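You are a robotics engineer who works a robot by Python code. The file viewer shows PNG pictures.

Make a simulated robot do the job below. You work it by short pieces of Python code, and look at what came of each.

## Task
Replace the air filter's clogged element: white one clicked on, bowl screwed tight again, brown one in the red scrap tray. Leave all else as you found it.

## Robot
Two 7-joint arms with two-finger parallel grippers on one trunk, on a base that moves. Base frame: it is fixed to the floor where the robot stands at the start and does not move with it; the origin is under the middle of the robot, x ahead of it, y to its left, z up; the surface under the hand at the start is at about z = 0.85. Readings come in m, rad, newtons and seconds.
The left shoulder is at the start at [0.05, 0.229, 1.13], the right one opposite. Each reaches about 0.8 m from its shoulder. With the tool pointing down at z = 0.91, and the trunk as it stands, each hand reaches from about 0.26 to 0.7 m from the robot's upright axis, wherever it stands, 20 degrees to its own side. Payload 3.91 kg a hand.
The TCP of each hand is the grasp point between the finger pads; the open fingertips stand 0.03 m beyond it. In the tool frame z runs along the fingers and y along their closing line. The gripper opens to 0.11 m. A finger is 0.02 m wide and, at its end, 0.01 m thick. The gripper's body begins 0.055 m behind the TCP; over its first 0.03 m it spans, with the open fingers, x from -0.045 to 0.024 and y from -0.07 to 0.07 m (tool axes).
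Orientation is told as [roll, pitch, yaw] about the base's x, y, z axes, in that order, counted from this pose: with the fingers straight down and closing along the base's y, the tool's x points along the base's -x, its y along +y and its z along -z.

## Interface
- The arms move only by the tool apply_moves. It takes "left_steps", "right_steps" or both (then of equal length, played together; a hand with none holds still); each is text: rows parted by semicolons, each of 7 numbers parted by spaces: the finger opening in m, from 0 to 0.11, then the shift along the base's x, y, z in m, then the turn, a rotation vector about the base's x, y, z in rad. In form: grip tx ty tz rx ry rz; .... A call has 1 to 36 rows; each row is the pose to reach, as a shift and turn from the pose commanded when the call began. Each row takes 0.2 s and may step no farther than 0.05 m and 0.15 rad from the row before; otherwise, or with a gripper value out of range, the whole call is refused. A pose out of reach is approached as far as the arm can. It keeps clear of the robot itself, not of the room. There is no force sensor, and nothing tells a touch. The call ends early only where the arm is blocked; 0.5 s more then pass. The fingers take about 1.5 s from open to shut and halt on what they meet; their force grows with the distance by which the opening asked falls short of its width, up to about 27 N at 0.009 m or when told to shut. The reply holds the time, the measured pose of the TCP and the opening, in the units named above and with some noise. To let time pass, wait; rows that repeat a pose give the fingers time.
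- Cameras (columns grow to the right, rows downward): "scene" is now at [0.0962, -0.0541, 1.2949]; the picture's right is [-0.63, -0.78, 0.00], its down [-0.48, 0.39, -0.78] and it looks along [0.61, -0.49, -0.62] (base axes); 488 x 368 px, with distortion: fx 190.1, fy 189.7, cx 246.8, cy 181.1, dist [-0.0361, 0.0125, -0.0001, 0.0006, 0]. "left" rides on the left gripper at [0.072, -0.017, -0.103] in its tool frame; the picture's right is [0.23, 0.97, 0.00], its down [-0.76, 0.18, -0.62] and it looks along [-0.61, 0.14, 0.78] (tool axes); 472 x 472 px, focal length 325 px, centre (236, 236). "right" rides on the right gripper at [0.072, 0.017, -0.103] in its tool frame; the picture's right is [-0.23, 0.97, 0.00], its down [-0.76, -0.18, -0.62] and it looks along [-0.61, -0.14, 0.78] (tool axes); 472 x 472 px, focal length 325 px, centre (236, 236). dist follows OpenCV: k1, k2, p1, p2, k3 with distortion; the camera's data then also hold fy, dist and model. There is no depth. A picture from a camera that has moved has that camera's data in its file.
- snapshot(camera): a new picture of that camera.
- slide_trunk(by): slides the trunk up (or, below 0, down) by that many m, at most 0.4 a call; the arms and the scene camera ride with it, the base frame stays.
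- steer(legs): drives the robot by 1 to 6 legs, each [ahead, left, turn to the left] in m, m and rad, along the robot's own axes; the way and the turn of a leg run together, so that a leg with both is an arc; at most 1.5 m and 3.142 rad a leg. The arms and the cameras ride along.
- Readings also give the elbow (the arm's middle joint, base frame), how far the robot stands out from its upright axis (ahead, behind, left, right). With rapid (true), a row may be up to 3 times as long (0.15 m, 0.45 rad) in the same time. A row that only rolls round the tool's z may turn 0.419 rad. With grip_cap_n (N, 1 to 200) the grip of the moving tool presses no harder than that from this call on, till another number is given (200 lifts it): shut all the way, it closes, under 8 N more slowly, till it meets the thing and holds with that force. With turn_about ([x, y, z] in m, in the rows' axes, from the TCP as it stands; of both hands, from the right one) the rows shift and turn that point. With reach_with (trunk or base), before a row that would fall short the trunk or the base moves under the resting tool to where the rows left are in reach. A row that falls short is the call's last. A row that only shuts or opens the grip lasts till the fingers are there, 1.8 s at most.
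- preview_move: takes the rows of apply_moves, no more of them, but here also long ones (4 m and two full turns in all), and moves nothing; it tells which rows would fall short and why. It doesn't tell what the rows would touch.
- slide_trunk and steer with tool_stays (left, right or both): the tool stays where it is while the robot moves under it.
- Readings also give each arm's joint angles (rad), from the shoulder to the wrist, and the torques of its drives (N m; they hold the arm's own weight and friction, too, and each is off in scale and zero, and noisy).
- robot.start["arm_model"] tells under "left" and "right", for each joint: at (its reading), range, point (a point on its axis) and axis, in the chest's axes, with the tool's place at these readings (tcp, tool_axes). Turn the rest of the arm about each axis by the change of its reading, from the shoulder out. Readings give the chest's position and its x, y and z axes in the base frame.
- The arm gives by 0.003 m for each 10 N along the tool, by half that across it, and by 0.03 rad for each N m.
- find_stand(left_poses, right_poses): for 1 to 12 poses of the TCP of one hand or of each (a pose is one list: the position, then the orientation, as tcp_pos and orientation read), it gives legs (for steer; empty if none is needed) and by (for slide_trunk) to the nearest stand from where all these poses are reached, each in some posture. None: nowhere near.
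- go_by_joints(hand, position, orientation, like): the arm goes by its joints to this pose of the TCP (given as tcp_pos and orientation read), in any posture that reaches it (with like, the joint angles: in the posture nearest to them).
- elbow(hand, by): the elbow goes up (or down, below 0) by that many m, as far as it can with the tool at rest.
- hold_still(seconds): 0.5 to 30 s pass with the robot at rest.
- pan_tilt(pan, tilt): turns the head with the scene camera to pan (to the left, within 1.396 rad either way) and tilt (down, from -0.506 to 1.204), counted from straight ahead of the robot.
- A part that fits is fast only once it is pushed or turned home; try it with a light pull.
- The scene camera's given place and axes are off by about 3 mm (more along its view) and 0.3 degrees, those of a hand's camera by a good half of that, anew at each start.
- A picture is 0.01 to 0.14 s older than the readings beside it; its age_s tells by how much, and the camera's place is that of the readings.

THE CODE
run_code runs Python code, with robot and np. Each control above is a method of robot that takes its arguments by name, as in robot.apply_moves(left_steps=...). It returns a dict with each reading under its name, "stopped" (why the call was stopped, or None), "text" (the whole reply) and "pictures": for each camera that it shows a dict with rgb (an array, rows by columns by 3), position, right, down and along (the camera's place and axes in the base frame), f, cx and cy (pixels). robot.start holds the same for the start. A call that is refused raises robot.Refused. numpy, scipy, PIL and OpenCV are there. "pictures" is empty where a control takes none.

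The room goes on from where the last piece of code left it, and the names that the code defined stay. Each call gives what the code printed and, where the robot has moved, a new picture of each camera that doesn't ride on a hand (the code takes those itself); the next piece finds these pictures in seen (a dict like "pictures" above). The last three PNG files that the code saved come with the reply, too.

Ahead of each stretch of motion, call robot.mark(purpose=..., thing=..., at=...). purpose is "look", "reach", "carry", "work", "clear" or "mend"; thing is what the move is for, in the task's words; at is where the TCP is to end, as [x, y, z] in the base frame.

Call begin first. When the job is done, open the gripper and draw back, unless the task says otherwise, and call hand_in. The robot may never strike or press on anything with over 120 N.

Request:
begin()

```text
The code runs in /workdir/runs/start0.
clock: 0.0
left_tcp_pos: [0.4146, -0.0398, 1.1023]
left_orientation: [0.001, 0.0, -0.001]
left_width: 0.11
left_joint angles: [1.763, 0.089, -1.285, 1.459, 1.737, -1.888, 1.426]
left_joint torques: [14.62, 1.23, 5.42, -0.87, 0.02, -0.11, 0.17]
left_elbow: [0.3539, 0.2387, 1.1973]
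right_tcp_pos: [0.3561, -0.3203, 1.1684]
right_orientation: [0.0, 0.0, 0.0]
right_width: 0.11
right_joint angles: [-0.141, 2.241, 0.513, 1.874, -0.843, 1.632, -2.588]
right_joint torques: [7.94, 8.79, 4.25, -2.79, 0.04, -0.03, 0.04]
right_elbow: [0.0971, -0.4643, 1.327]
trunk travel left (down, up): [-0.35, 0.153]
robot x, y, heading: [-0.0006, 0.0, -0.002]
stands out: [0.46, 0.295, 0.299, 0.54]
chest position: [-0.0001, -0.0007, 1.1311]
chest axes: [[1.0, 0.0, 0.0], [0.0, 1.0, 0.0], [0.0, 0.0, 1.0]]
head pan, tilt: [-0.681, 0.672]
at 0 s; pictures: scene
```

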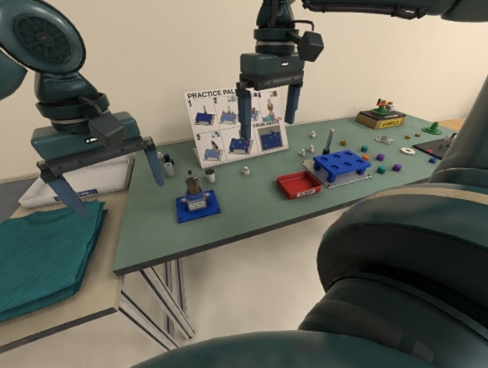

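```python
from PIL import Image
import json
print(robot.start.keys())
print(robot.start['text'])
print(robot.start['arm_model'])
def save(p,name,scale=2,crop=None):
    im=Image.fromarray(np.asarray(p['rgb']).astype(np.uint8))
    if crop: im=im.crop(crop)
    im=im.resize((int(im.width*scale),int(im.height*scale)),Image.LANCZOS)
    im.save(name)
P={}
for c in ['scene','left','right']:
    r=robot.snapshot(camera=c)
    P[c]=r['pictures'][c]
    print(c,{k:v for k,v in P[c].items() if k!='rgb'})
    save(P[c],c+'.png',2.5 if c=='scene' else 2)
```

```text
dict_keys(['stopped', 'text', 'clock', 'left_tcp_pos', 'left_orientation', 'left_width', 'left_joint angles', 'left_joint torques', 'left_elbow', 'right_tcp_pos', 'right_orientation', 'right_width', 'right_joint angles', 'right_joint torques', 'right_elbow', 'trunk travel left (down, up)', 'robot x, y, heading', 'stands out', 'chest position', 'chest axes', 'head pan, tilt', 'pictures', 'arm_model'])
clock: 0.0
left_tcp_pos: [0.4146, -0.0398, 1.1023]
left_orientation: [0.001, 0.0, -0.001]
left_width: 0.11
left_joint angles: [1.763, 0.089, -1.285, 1.459, 1.737, -1.888, 1.426]
left_joint torques: [14.62, 1.23, 5.42, -0.87, 0.02, -0.11, 0.17]
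left_elbow: [0.3539, 0.2387, 1.1973]
right_tcp_pos: [0.3561, -0.3203, 1.1684]
right_orientation: [0.0, 0.0, 0.0]
right_width: 0.11
right_joint angles: [-0.141, 2.241, 0.513, 1.874, -0.843, 1.632, -2.588]
right_joint torques: [7.94, 8.79, 4.25, -2.79, 0.04, -0.03, 0.04]
right_elbow: [0.0971, -0.4643, 1.327]
trunk travel left (down, up): [-0.35, 0.153]
robot x, y, heading: [-0.0006, 0.0, -0.002]
stands out: [0.46, 0.295, 0.299, 0.54]
chest position: [-0.0001, -0.0007, 1.1311]
chest axes: [[1.0, 0.0, 0.0], [0.0, 1.0, 0.0], [0.0, 0.0, 1.0]]
head pan, tilt: [-0.681, 0.672]
{'left': {'at': [1.76331, 0.08954, -1.28526, 1.45944, 1.7366, -1.88827, 1.42506], 'range': [[-1.15192, 2.96706], [-0.40143, 2.56563], [-2.56563, 2.56563], [0.03491, 2.51327], [-2.86234, 2.86234], [-2.00713, 2.00713], [-3.00197, 3.00197]], 'point': [[0.05, 0.1646, 0.0], [0.05, 0.229, 0.0], [0.1409, 0.2373, 0.0177], [0.3537, 0.2376, 0.0649], [0.3864, 0.1513, 0.098], [0.4147, -0.0404, 0.1617], [0.4147, -0.0404, 0.1067]], 'axis': [[0.0, -1.0, 0.0], [-0.1913, 0.0, 0.9815], [-0.9776, -0.0894, -0.1905], [0.2082, -0.2805, -0.937], [-0.1388, 0.9398, -0.3122], [-0.9893, -0.1461, 0.0], [0.0, 0.0001, 1.0]], 'slides': [False, False, False, False, False, False, False], 'tcp': [0.4147, -0.0405, -0.0283], 'tool_axes': [[-1.0, -0.0009, 0.0], [-0.0009, 1.0, -0.0001], [0.0, -0.0001, -1.0]]}, 'right': {'at': [-0.14137, 2.24188, 0.5126, 1.87379, -0.84247, 1.63258, -2.58763], 'range': [[-1.15192, 2.96706], [-0.40143, 2.56563], [-2.56563, 2.56563], [0.03491, 2.51327], [-2.86234, 2.86234], [-2.00713, 2.00713], [-3.00197, 3.00197]], 'point': [[0.05, -0.1646, 0.0], [0.05, -0.229, 0.0], [0.0582, -0.3018, 0.0572], [0.0955, -0.4657, 0.196], [0.1842, -0.4284, 0.2152], [0.3573, -0.3214, 0.2279], [0.3574, -0.3214, 0.1729]], 'axis': [[0.0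, -1.0, 0.0], [-0.99, 0.0, 0.141], [0.0876, -0.7832, 0.6156], [-0.3894, 0.5418, 0.7448], [0.8489, 0.5248, 0.062], [-0.5258, 0.8506, -0.0001], [0.0003, 0.0, -1.0]], 'slides': [False, False, False, False, False, False, False], 'tcp': [0.3574, -0.3214, 0.0379], 'tool_axes': [[-1.0, 0.0002, -0.0003], [0.0002, 1.0, 0.0], [0.0003, 0.0, -1.0]]}}
scene {'position': array([ 0.0962, -0.0541,  1.2949]), 'right': array([-0.629 , -0.7774,  0.    ]), 'down': array([-0.4838,  0.3914, -0.7828]), 'along': array([ 0.6085, -0.4924, -0.6223]), 'f': 190.1, 'cx': 246.8, 'cy': 181.1, 'fy': 189.7, 'dist': array([-0.0361,  0.0125, -0.0001,  0.0006,  0.    ]), 'model': 'radial', 'age_s': 0.013}
left {'position': array([ 0.3433, -0.0588,  1.2052]), 'right': array([-2.267e-01,  9.740e-01, -2.000e-04]), 'down': array([0.7617, 0.1776, 0.6232]), 'along': array([ 0.607 ,  0.1411, -0.7821]), 'f': 325.2, 'cx': 236.0, 'cy': 236.0, 'age_s': 0.036}
right {'position': array([ 0.2864, -0.304 ,  1.2717]), 'right': array([ 2.281e-01,  9.736e-01, -1.000e-04]), 'down': array([ 0.761 , -0.1782,  0.6238]), 'along': array([ 0.6073, -0.1424, -0.7816]), 'f': 325.2, 'cx': 236.0, 'cy': 236.0, 'age_s': 0.016}
at 0 s; pictures: scene.png, left.png, right.png
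```

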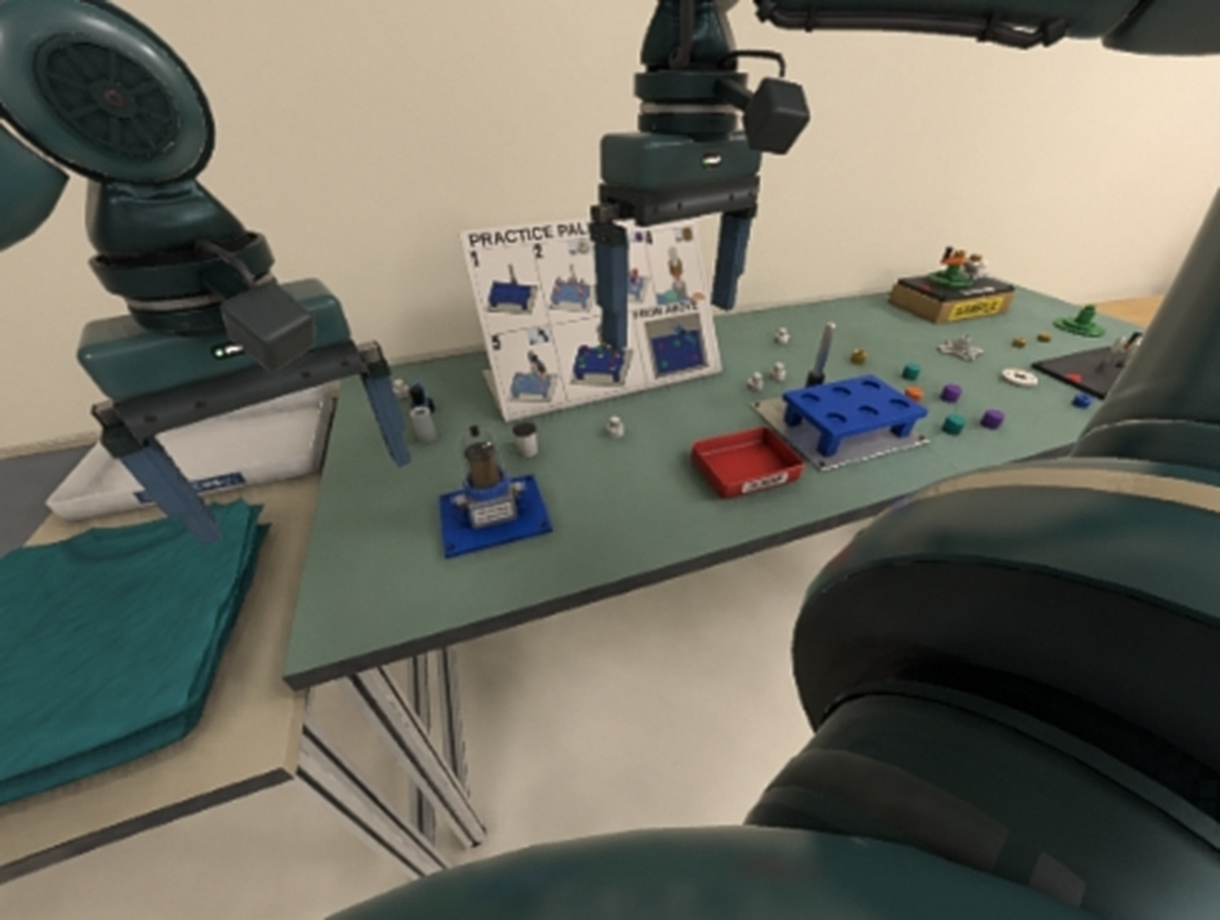

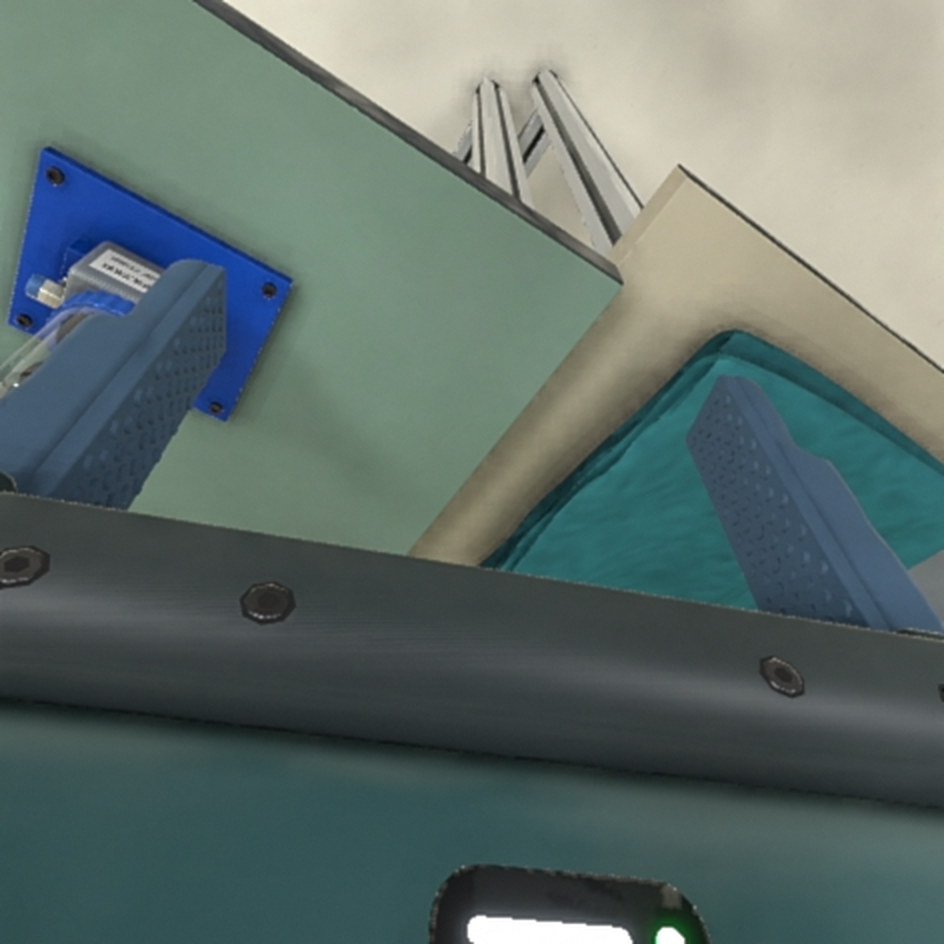

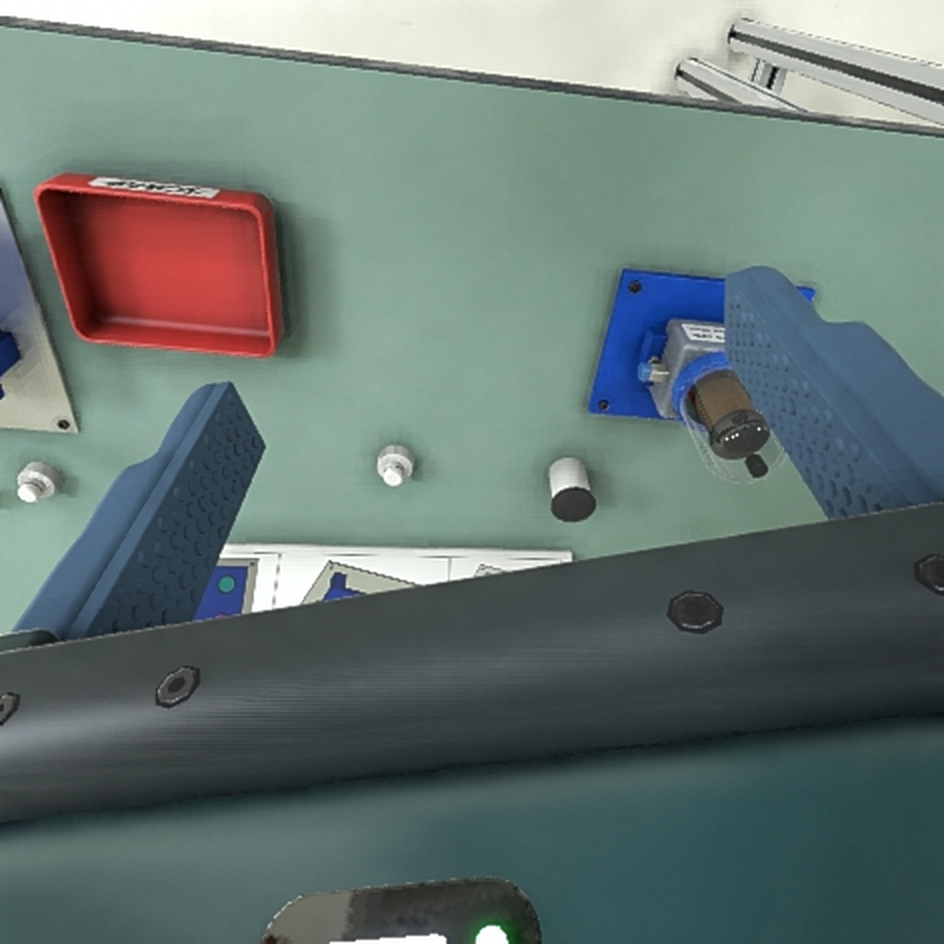

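```python
save(P['scene'],'a.png',8,(140,130,270,240))
save(P['right'],'b.png',6,(250,120,420,280))
save(P['left'],'c.png',6,(0,60,160,230))
```

```text
at 0 s; pictures: a.png, b.png, c.png
```

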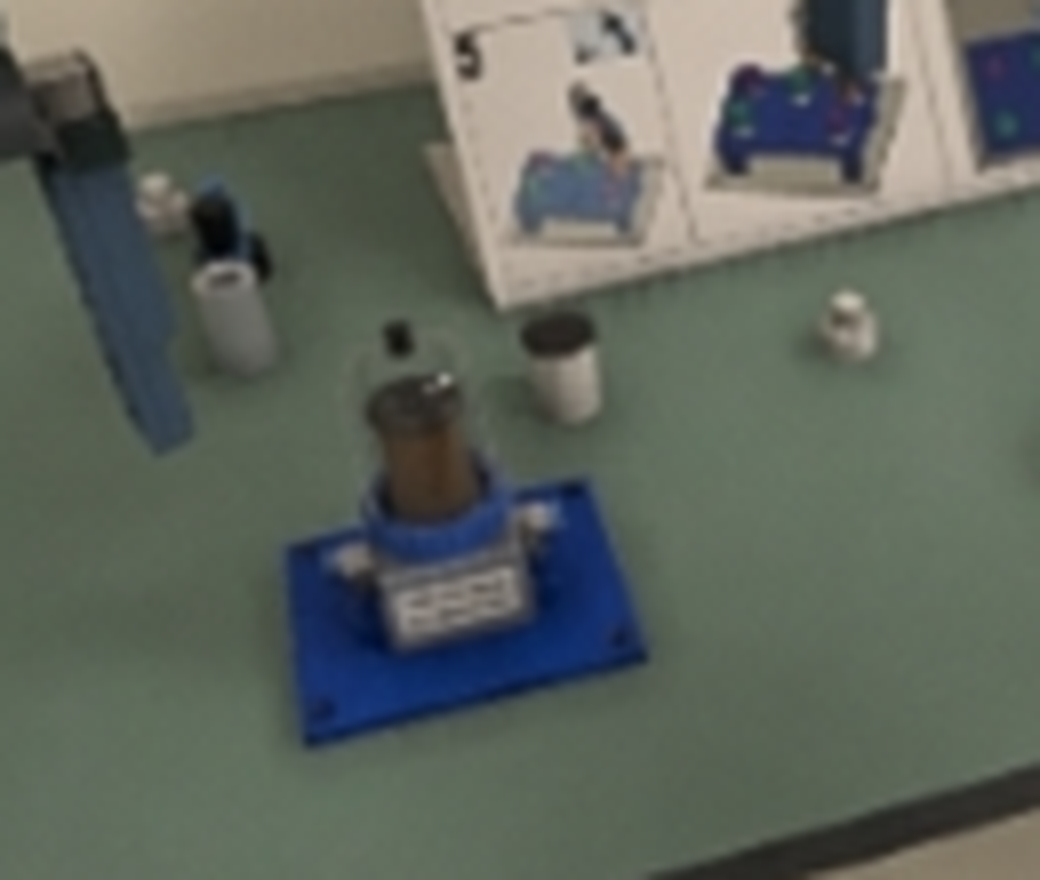

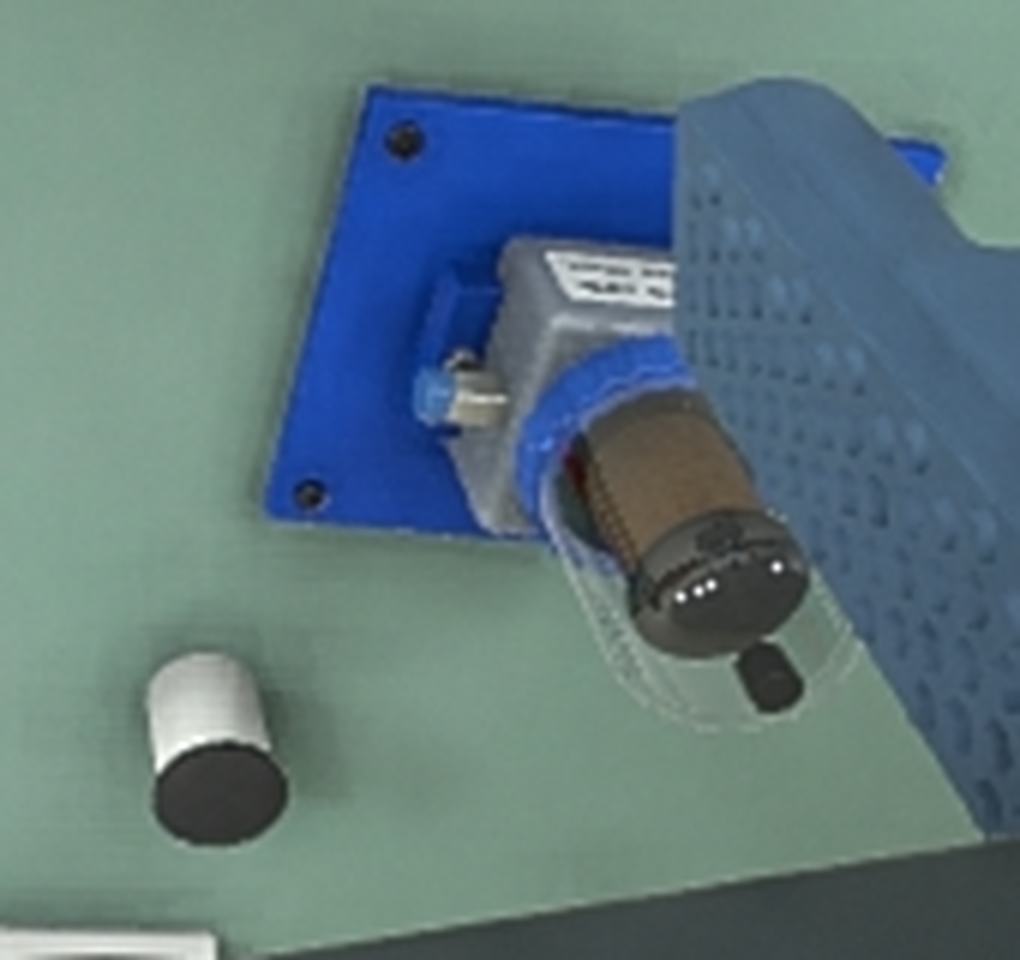

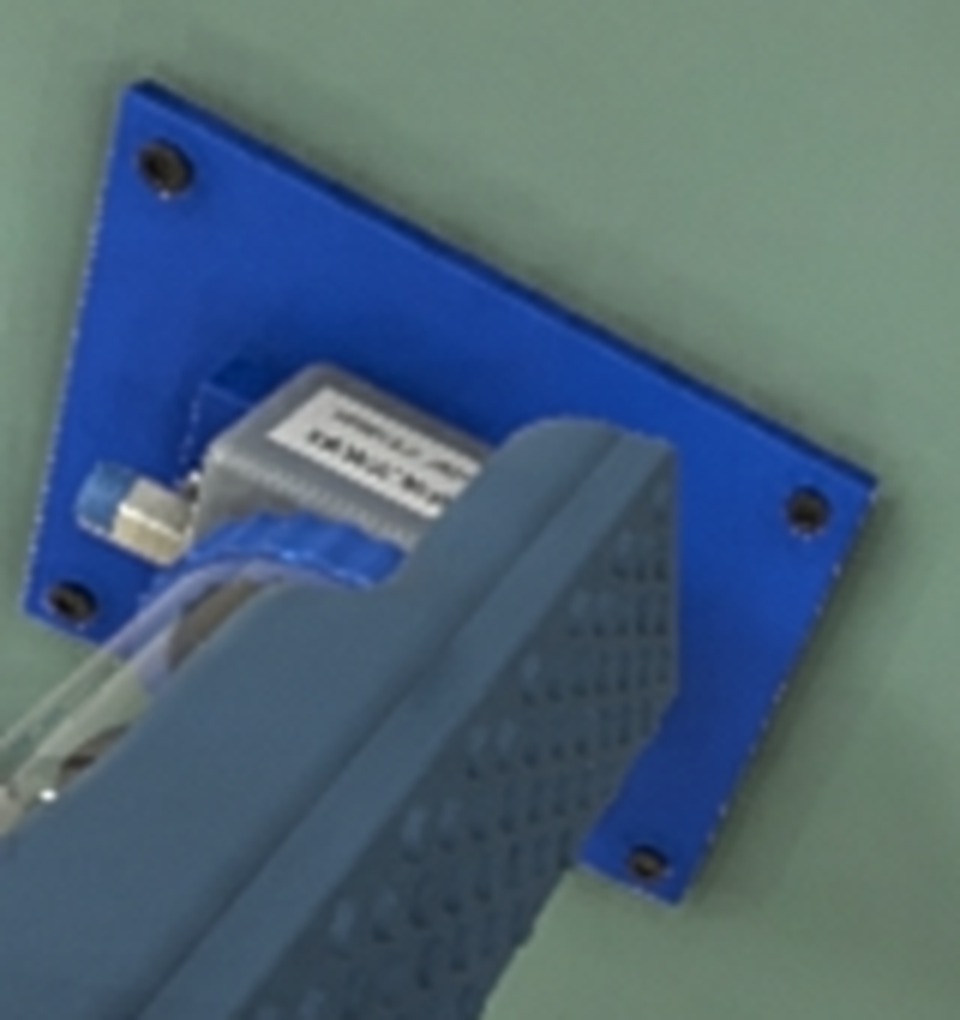

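```python
import cv2
from scipy.spatial.transform import Rotation as Rot
np.set_printoptions(precision=4,suppress=True)
def ray(p,u,v):
    fx=p['f'];fy=p.get('fy',fx)
    x=(u-p['cx'])/fx;y=(v-p['cy'])/fy
    if 'dist' in p:
        K=np.array([[fx,0,p['cx']],[0,fy,p['cy']],[0,0,1.]])
        x,y=cv2.undistortPoints(np.array([[[u,v]]],float),K,np.array(p['dist'],float))[0,0]
    d=x*np.array(p['right'])+y*np.array(p['down'])+np.array(p['along'])
    return np.array(p['position'],float),d/np.linalg.norm(d)
def proj(p,X):
    X=np.atleast_2d(np.array(X,float))-np.array(p['position'])
    c=np.stack([X@p['right'],X@p['down'],X@p['along']],1)
    fx=p['f'];fy=p.get('fy',fx)
    K=np.array([[fx,0,p['cx']],[0,fy,p['cy']],[0,0,1.]])
    d=np.array(p.get('dist',np.zeros(5)),float)
    return cv2.projectPoints(c,np.zeros(3),np.zeros(3),K,d)[0][:,0]
def tri(obs):
    A=np.zeros((3,3));b=np.zeros(3)
    for p,u,v in obs:
        o,d=ray(p,u,v);M=np.eye(3)-np.outer(d,d);A+=M;b+=M@o
    X=np.linalg.solve(A,b)
    return X,[ (proj(p,X)[0]-[u,v]).round(1).tolist() for p,u,v in obs]
def onz(p,u,v,z):
    o,d=ray(p,u,v);return o+d*(z-o[2])/d[2]
S,L,R=P['scene'],P['left'],P['right']
print('A',tri([(R,317.2,143.5),(L,27.5,87.8),(S,217.75,209.75)]))
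print('A',tri([(R,317.2,143.5),(L,27.5,87.8)]))
print('B',tri([(R,301.7,202.3),(L,11.7,160.3),(S,211.25,191.25)]))
print('B',tri([(R,301.7,202.3),(L,11.7,160.3)]))
print('C',tri([(L,134.3,145),(S,180,218.75)]))
print('nip',tri([(R,379.5,235.3),(S,189.6,171)]))
print('white',tri([(R,286.8,252.2),(S,209.75,171.6)]))
print('brown top',tri([(R,250+720/6,120+586/6),(S,140+414/8,130+403/8)]))
for z in [0.856,0.86]:
  print([onz(L,*q,z) for q in [(27.5,87.8),(11.7,160.3),(134.3,145),(107.8,203.5)]])
print('tray',[onz(R,u/2,v/2,0.875) for u,v in [(38,188),(268,205),(275,355),(80,338)]])
print('table edge',[onz(R,u/2,v/2,0.85) for u,v in [(0,25),(940,134)]], onz(L,622/2,284/2,.85))
```

```text
A (array([ 0.4754, -0.2408,  0.8571]), [[-2.0, -2.8], [2.3, 0.3], [-0.7, -1.2]])
A (array([ 0.4746, -0.2397,  0.8646]), [[-0.1, -1.4], [-0.3, 1.7]])
B (array([ 0.562 , -0.27  ,  0.8589]), [[-1.4, -2.4], [2.2, 0.2], [-0.4, -1.1]])
B (array([ 0.56  , -0.2691,  0.8656]), [[-0.2, -1.2], [-0.3, 1.5]])
C (array([ 0.5144, -0.1354,  0.8523]), [[1.9, 0.0], [0.6, -0.5]])
nip (array([ 0.5389, -0.2016,  0.9871]), [[-1.9, -2.6], [-0.9, -0.9]])
white (array([ 0.6294, -0.3053,  0.888 ]), [[-1.5, -2.2], [-0.9, -0.7]])
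brown top (array([ 0.5388, -0.2014,  0.9534]), [[-1.8, -2.4], [-0.9, -0.8]])
[array([ 0.476 , -0.2437,  0.856 ]), array([ 0.5641, -0.2743,  0.856 ]), array([ 0.513 , -0.1366,  0.856 ]), array([ 0.5998, -0.1666,  0.856 ])]
[array([ 0.4745, -0.2415,  0.86  ]), array([ 0.5615, -0.2718,  0.86  ]), array([ 0.511 , -0.1357,  0.86  ]), array([ 0.5969, -0.1654,  0.86  ])]
tray [array([ 0.3326, -0.5728,  0.875 ]), array([ 0.3718, -0.4472,  0.875 ]), array([ 0.4645, -0.4839,  0.875 ]), array([ 0.4229, -0.6059,  0.875 ])]
table edge [array([ 0.2581, -0.5571,  0.85  ]), array([ 0.4298, -0.0558,  0.85  ])] [0.4668 0.0573 0.85  ]
at 0 s; pictures: none, as the robot has not moved
```

```python
def avgsnap(c,n=8):
    rs=[robot.snapshot(camera=c) for i in range(n)]
    ps=[r['pictures'][c] for r in rs]
    p=dict(ps[0])
    p['rgb']=np.mean([q['rgb'].astype(float) for q in ps],0).round().clip(0,255)
    for k in ['position','right','down','along']:
        p[k]=np.mean([q[k] for q in ps],0)
    p['sd']=np.std([q['position'] for q in ps],0)
    p['rs']=rs
    return p
P0={c:avgsnap(c) for c in ['scene','left','right']}
for c in P0: print(c,P0[c]['position'],P0[c]['sd'],P0[c]['along'])
print(P0['left']['rs'][0].keys()); print(P0['left']['rs'][0]['text'])
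S,L,R=P0['scene'],P0['left'],P0['right']
print('sign top-left',[onz(S,461/2.5,231/2.5,z) for z in (1.0,1.03,1.05)],'bottom-left',onz(S,505/2.5,421/2.5,.85),'bottom right',onz(S,721/2.5,372/2.5,.85))
print('gray',onz(S,140+245/8,130+358/8,.85),'white',onz(S,140+573/8,130+403/8,.85),onz(R,250+203/6,120+700/6,.85))
save(S,'a.png',10,(140,135,230,225))
im=Image.fromarray(L['rgb'].astype(np.uint8)).crop((20,100,100,170)).resize((960,840),Image.BICUBIC).rotate(180+27);im.save('b.png')
save(R,'c.png',8,(265,150,405,275))
print(robot.find_stand(left_poses=[[0.538,-0.203,0.93,0,0,-0.33],[0.538,-0.203,1.06,0,0,-0.33]],right_poses=[[0.538,-0.203,0.93,0,0,-0.33],[0.629,-0.305,0.88,0,0,-0.33],[0.40,-0.53,0.89,0,0,-0.33]]))
```

```text
scene [ 0.0962 -0.0541  1.2949] [0. 0. 0.] [ 0.6085 -0.4924 -0.6223]
left [ 0.3433 -0.0588  1.2052] [0. 0. 0.] [ 0.607   0.1411 -0.7821]
right [ 0.2864 -0.304   1.2717] [0. 0. 0.] [ 0.6073 -0.1424 -0.7816]
dict_keys(['stopped', 'text', 'taken', 'pictures'])
taken
sign top-left [array([ 1.3192, -0.5443,  1.    ]), array([ 1.1948, -0.4944,  1.03  ]), array([ 1.1118, -0.4611,  1.05  ])] bottom-left [ 0.7127 -0.3157  0.85  ] bottom right [ 0.5998 -0.7184  0.85  ]
gray [ 0.752  -0.1975  0.85  ] white [ 0.6184 -0.3054  0.85  ] [ 0.6336 -0.3038  0.85  ]
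{'stopped': None, 'text': 'legs: [[0.15, -0.15, 0.0]]\nby: 0.1', 'legs': [[0.15, -0.15, 0.0]], 'by': 0.1, 'pictures': {}}
at 0 s; pictures: scene, a.png, b.png, c.png
```

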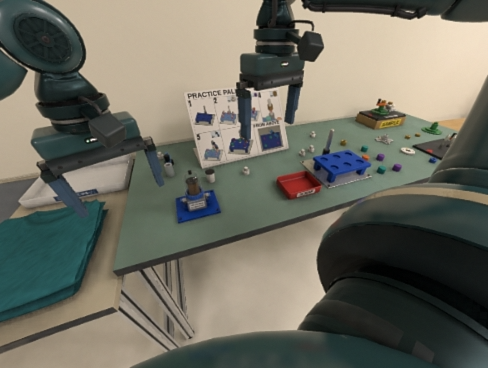

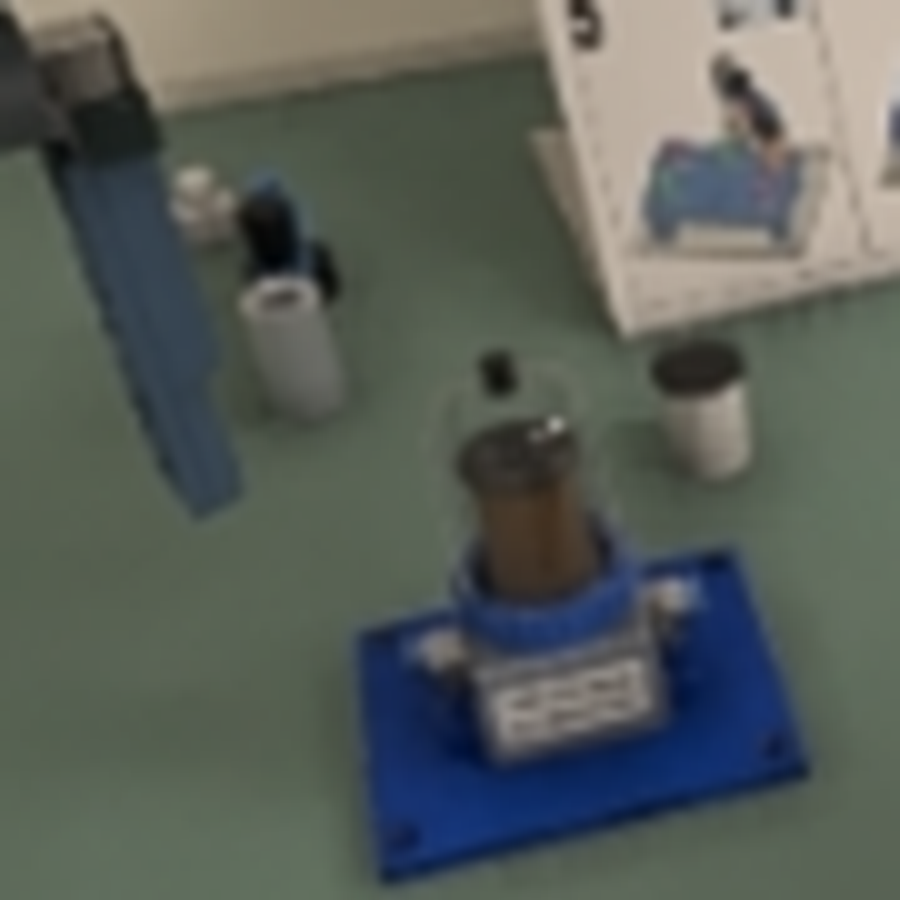

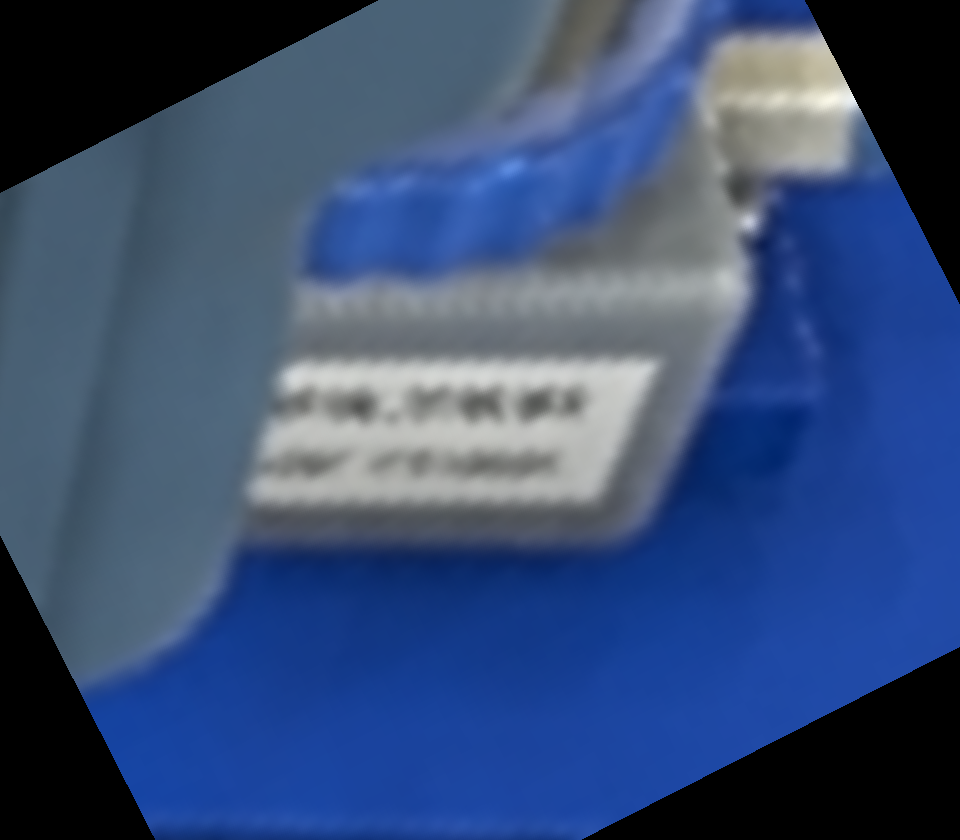

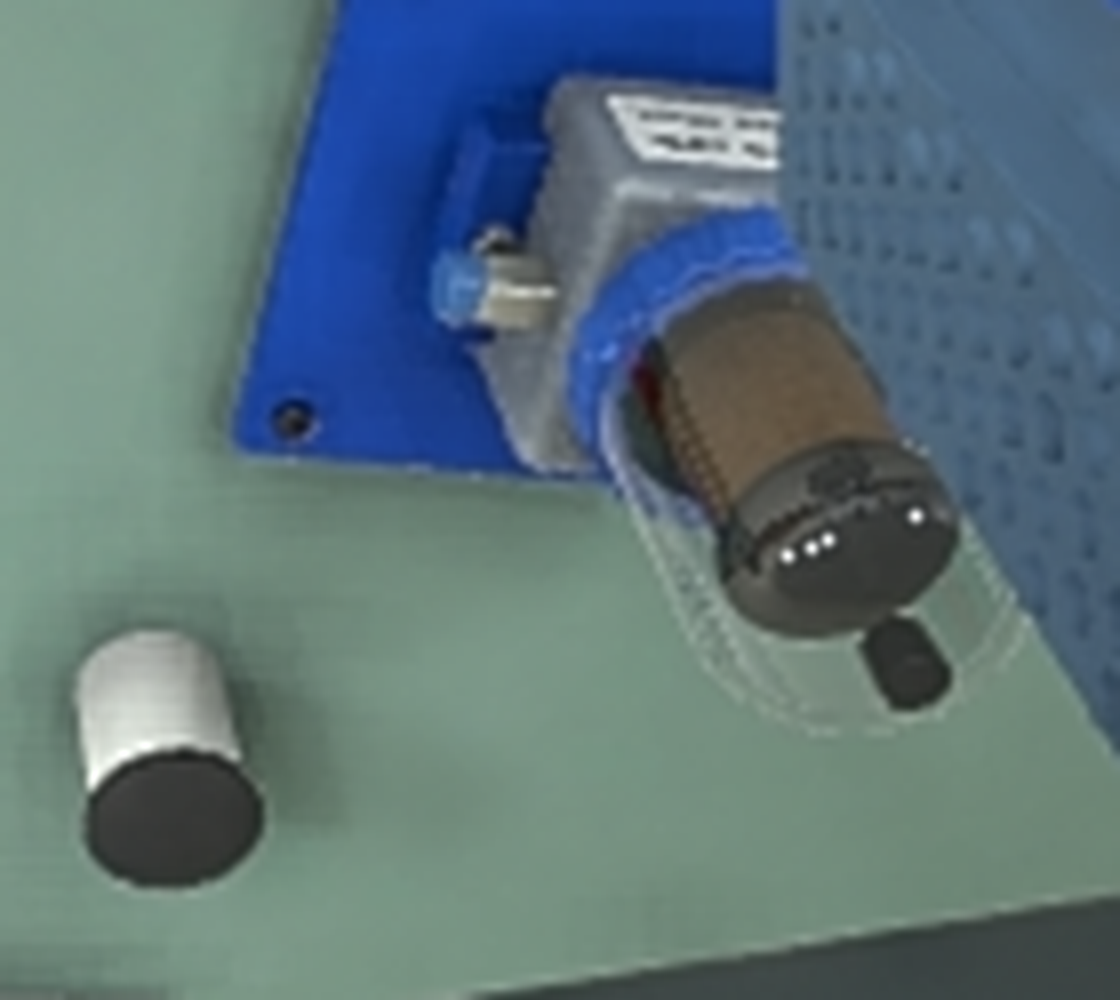

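```python
print('feet',onz(L,487/2,80/2,0),onz(L,545/2,72/2,0),onz(R,682/2,70/2,0),onz(R,735/2,30/2,0))
print('corner',onz(L,622/2,284/2,.85),onz(L,680/2,168/2,.80),onz(L,680/2,168/2,.85), onz(S,293/2.5,768/2.5,.8),onz(S,293/2.5,768/2.5,.85))
print(tri([(L,680/2,168/2),(S,293/2.5,768/2.5)]))
import inspect
print([a for a in dir(robot) if not a.startswith('_')])
```

```text
feet [0.4918 0.     0.    ] [0.4603 0.0872 0.    ] [0.5158 0.0034 0.    ] [0.4788 0.0888 0.    ]
corner [0.4668 0.0573 0.85  ] [0.4107 0.0807 0.8   ] [0.4024 0.0635 0.85  ] [0.404 0.082 0.8  ] [0.3729 0.0682 0.85  ]
(array([0.4132, 0.0859, 0.7852]), [[0.1, 0.1], [0.1, -0.0]])
['Refused', 'start']
at 0 s; pictures: none, as the robot has not moved
```

```python
robot.mark(purpose="reach",thing="bowl of the air filter",at=[0.538,-0.203,0.955])
r=robot.steer(legs=[[0.102,-0.076,-0.30]])
print(r['text'])
robot.mark(purpose="look",thing="air filter",at=list(map(float,r['left_tcp_pos'])))
r=robot.pan_tilt(pan=-0.12,tilt=0.78)
print(r['text'])
P1={c:avgsnap(c,4) for c in ['scene','left','right']}
for c in P1: save(P1[c],c+'.png',2.5 if c=='scene' else 2)
```

```text
clock: 1.7
left_tcp_pos: [0.4726, -0.2497, 1.1016]
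left_orientation: [-0.001, -0.002, -0.298]
left_width: 0.11
left_joint angles: [1.763, 0.089, -1.285, 1.459, 1.737, -1.888, 1.426]
left_joint torques: [14.47, 1.53, 5.26, -0.56, 0.0, -0.13, 0.14]
left_elbow: [0.4958, 0.0354, 1.1937]
right_tcp_pos: [0.3354, -0.5015, 1.1688]
right_orientation: [0.0, 0.0, -0.299]
right_width: 0.11
right_joint angles: [-0.141, 2.241, 0.513, 1.874, -0.843, 1.632, -2.588]
right_joint torques: [7.57, 9.61, 4.23, -2.89, 0.01, 0.01, 0.02]
right_elbow: [0.0432, -0.5616, 1.3274]
trunk travel left (down, up): [-0.35, 0.153]
robot x, y, heading: [0.0864, -0.0901, -0.297]
stands out: [0.46, 0.295, 0.299, 0.541]
chest position: [0.0873, -0.0901, 1.1303]
chest axes: [[0.9561, -0.2932, -0.0002], [0.2932, 0.9561, 0.0002], [0.0001, -0.0003, 1.0]]
head pan, tilt: [-0.681, 0.672]
clock: 3.0
left_tcp_pos: [0.4728, -0.25, 1.1016]
left_orientation: [-0.001, -0.002, -0.298]
left_width: 0.11
left_joint angles: [1.763, 0.089, -1.285, 1.459, 1.737, -1.888, 1.426]
left_joint torques: [14.56, 1.32, 5.23, -0.83, 0.03, -0.11, 0.13]
left_elbow: [0.4968, 0.0339, 1.1944]
right_tcp_pos: [0.3355, -0.5017, 1.169]
right_orientation: [0.0, 0.0, -0.299]
right_width: 0.11
right_joint angles: [-0.141, 2.241, 0.513, 1.874, -0.843, 1.632, -2.588]
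right_joint torques: [8.08, 8.62, 4.28, -2.76, 0.01, -0.02, 0.05]
right_elbow: [0.0444, -0.5629, 1.3264]
trunk travel left (down, up): [-0.35, 0.153]
robot x, y, heading: [0.0867, -0.0905, -0.299]
stands out: [0.46, 0.295, 0.299, 0.54]
chest position: [0.0875, -0.0903, 1.1303]
chest axes: [[0.956, -0.2935, 0.0], [0.2935, 0.956, 0.0], [0.0, 0.0, 1.0]]
head pan, tilt: [-0.122, 0.78]
at 3 s; pictures: scene, scene.png, left.png, right.png
```

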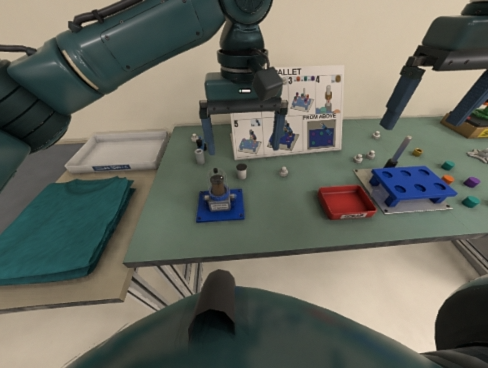

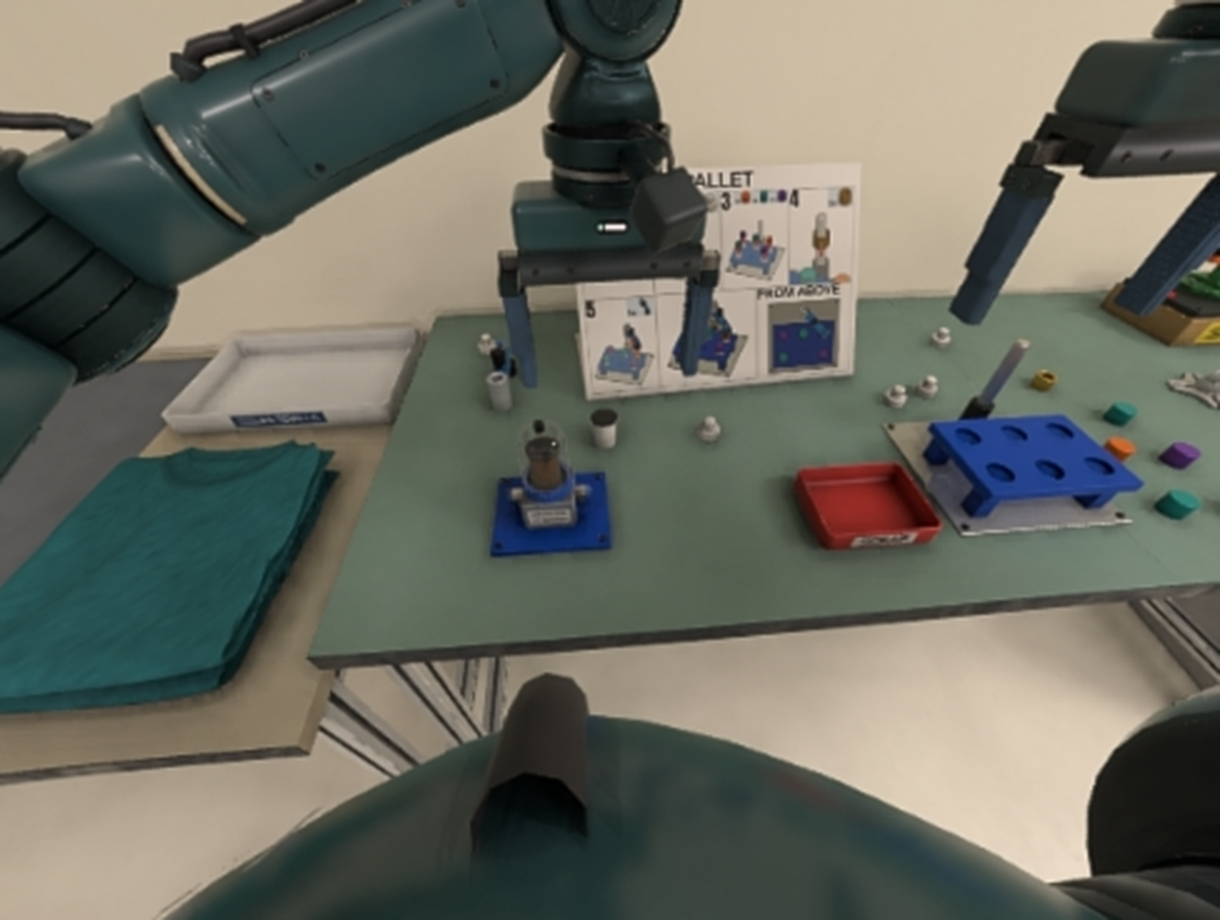

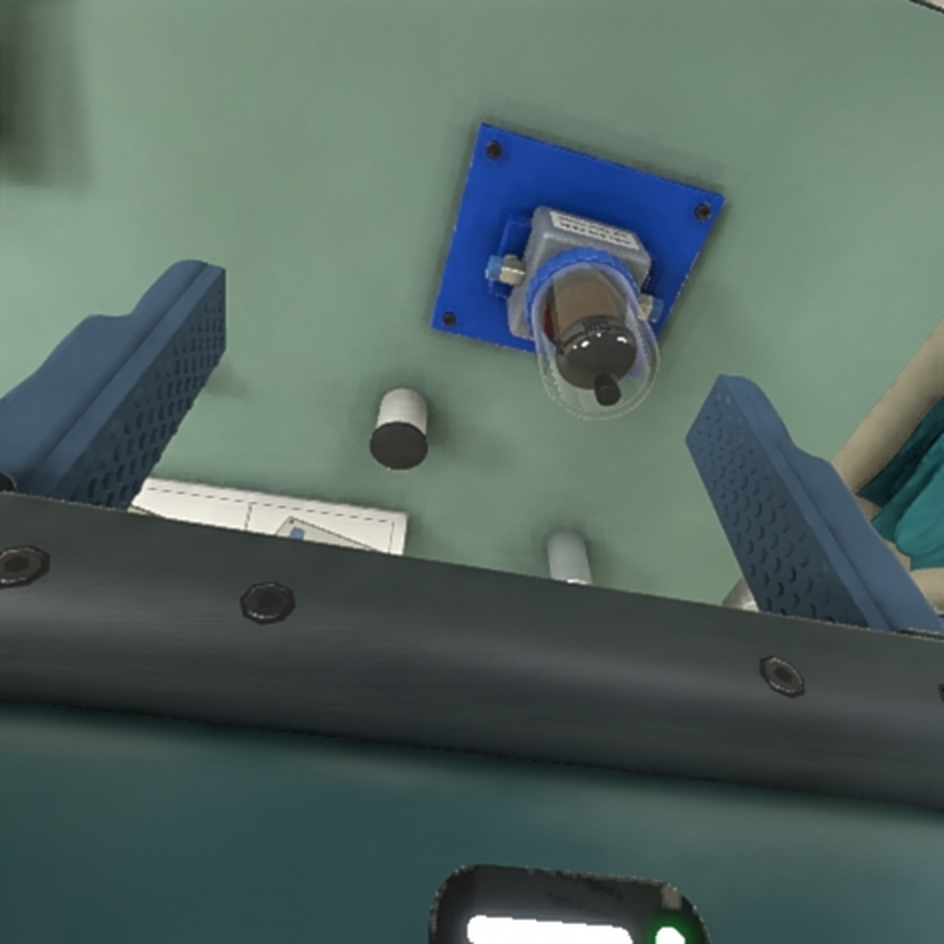

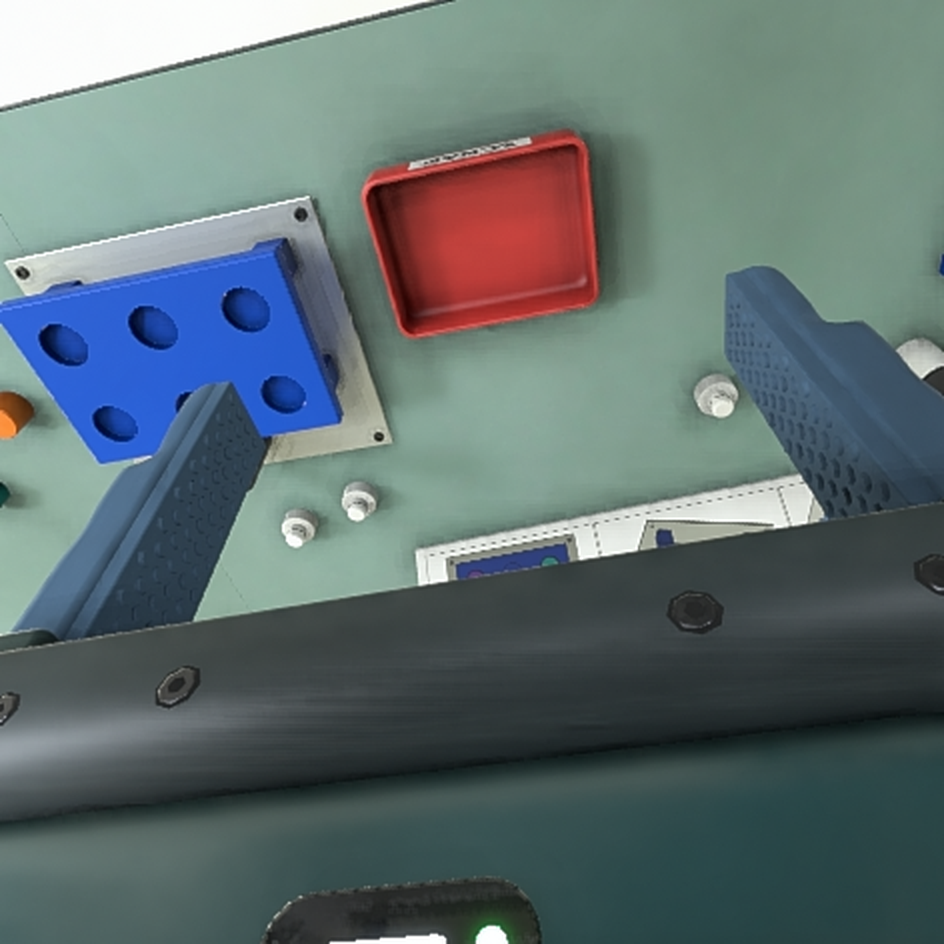

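```python
save(P1['left'],'a.png',6,(175,50,375,240))
im=Image.fromarray(P1['left']['rgb'].astype(np.uint8)).crop((255,90,335,140)).resize((1120,700),Image.BICUBIC).rotate(180+15);im.save('b.png')
save(P1['scene'],'c.png',10,(180,130,260,230))
for c in P1: print(c,{k:v for k,v in P1[c].items() if k not in('rgb','rs')})
```

```text
scene {'position': array([ 0.1905, -0.1313,  1.2858]), 'right': array([-0.4075, -0.9132,  0.    ]), 'down': array([-0.642 ,  0.2865, -0.7112]), 'along': array([ 0.6494, -0.2898, -0.703 ]), 'f': 190.1, 'cx': 246.8, 'cy': 181.1, 'fy': 189.7, 'dist': array([-0.0361,  0.0125, -0.0001,  0.0006,  0.    ]), 'model': 'radial', 'age_s': 0.044, 'sd': array([0., 0., 0.])}
left {'position': array([ 0.3993, -0.2458,  1.2055]), 'right': array([0.0677, 0.9977, 0.0004]), 'down': array([ 0.7801, -0.0531,  0.6234]), 'along': array([ 0.622 , -0.0419, -0.782 ]), 'f': 325.2, 'cx': 236.0, 'cy': 236.0, 'age_s': 0.033, 'sd': array([0., 0., 0.])}
right {'position': array([ 0.2728, -0.4643,  1.2709]), 'right': array([0.5039, 0.8638, 0.0013]), 'down': array([ 0.6747, -0.3946,  0.6238]), 'along': array([ 0.5393, -0.3134, -0.7816]), 'f': 325.2, 'cx': 236.0, 'cy': 236.0, 'age_s': 0.046, 'sd': array([0., 0., 0.])}
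at 3 s; pictures: a.png, b.png, c.png
```

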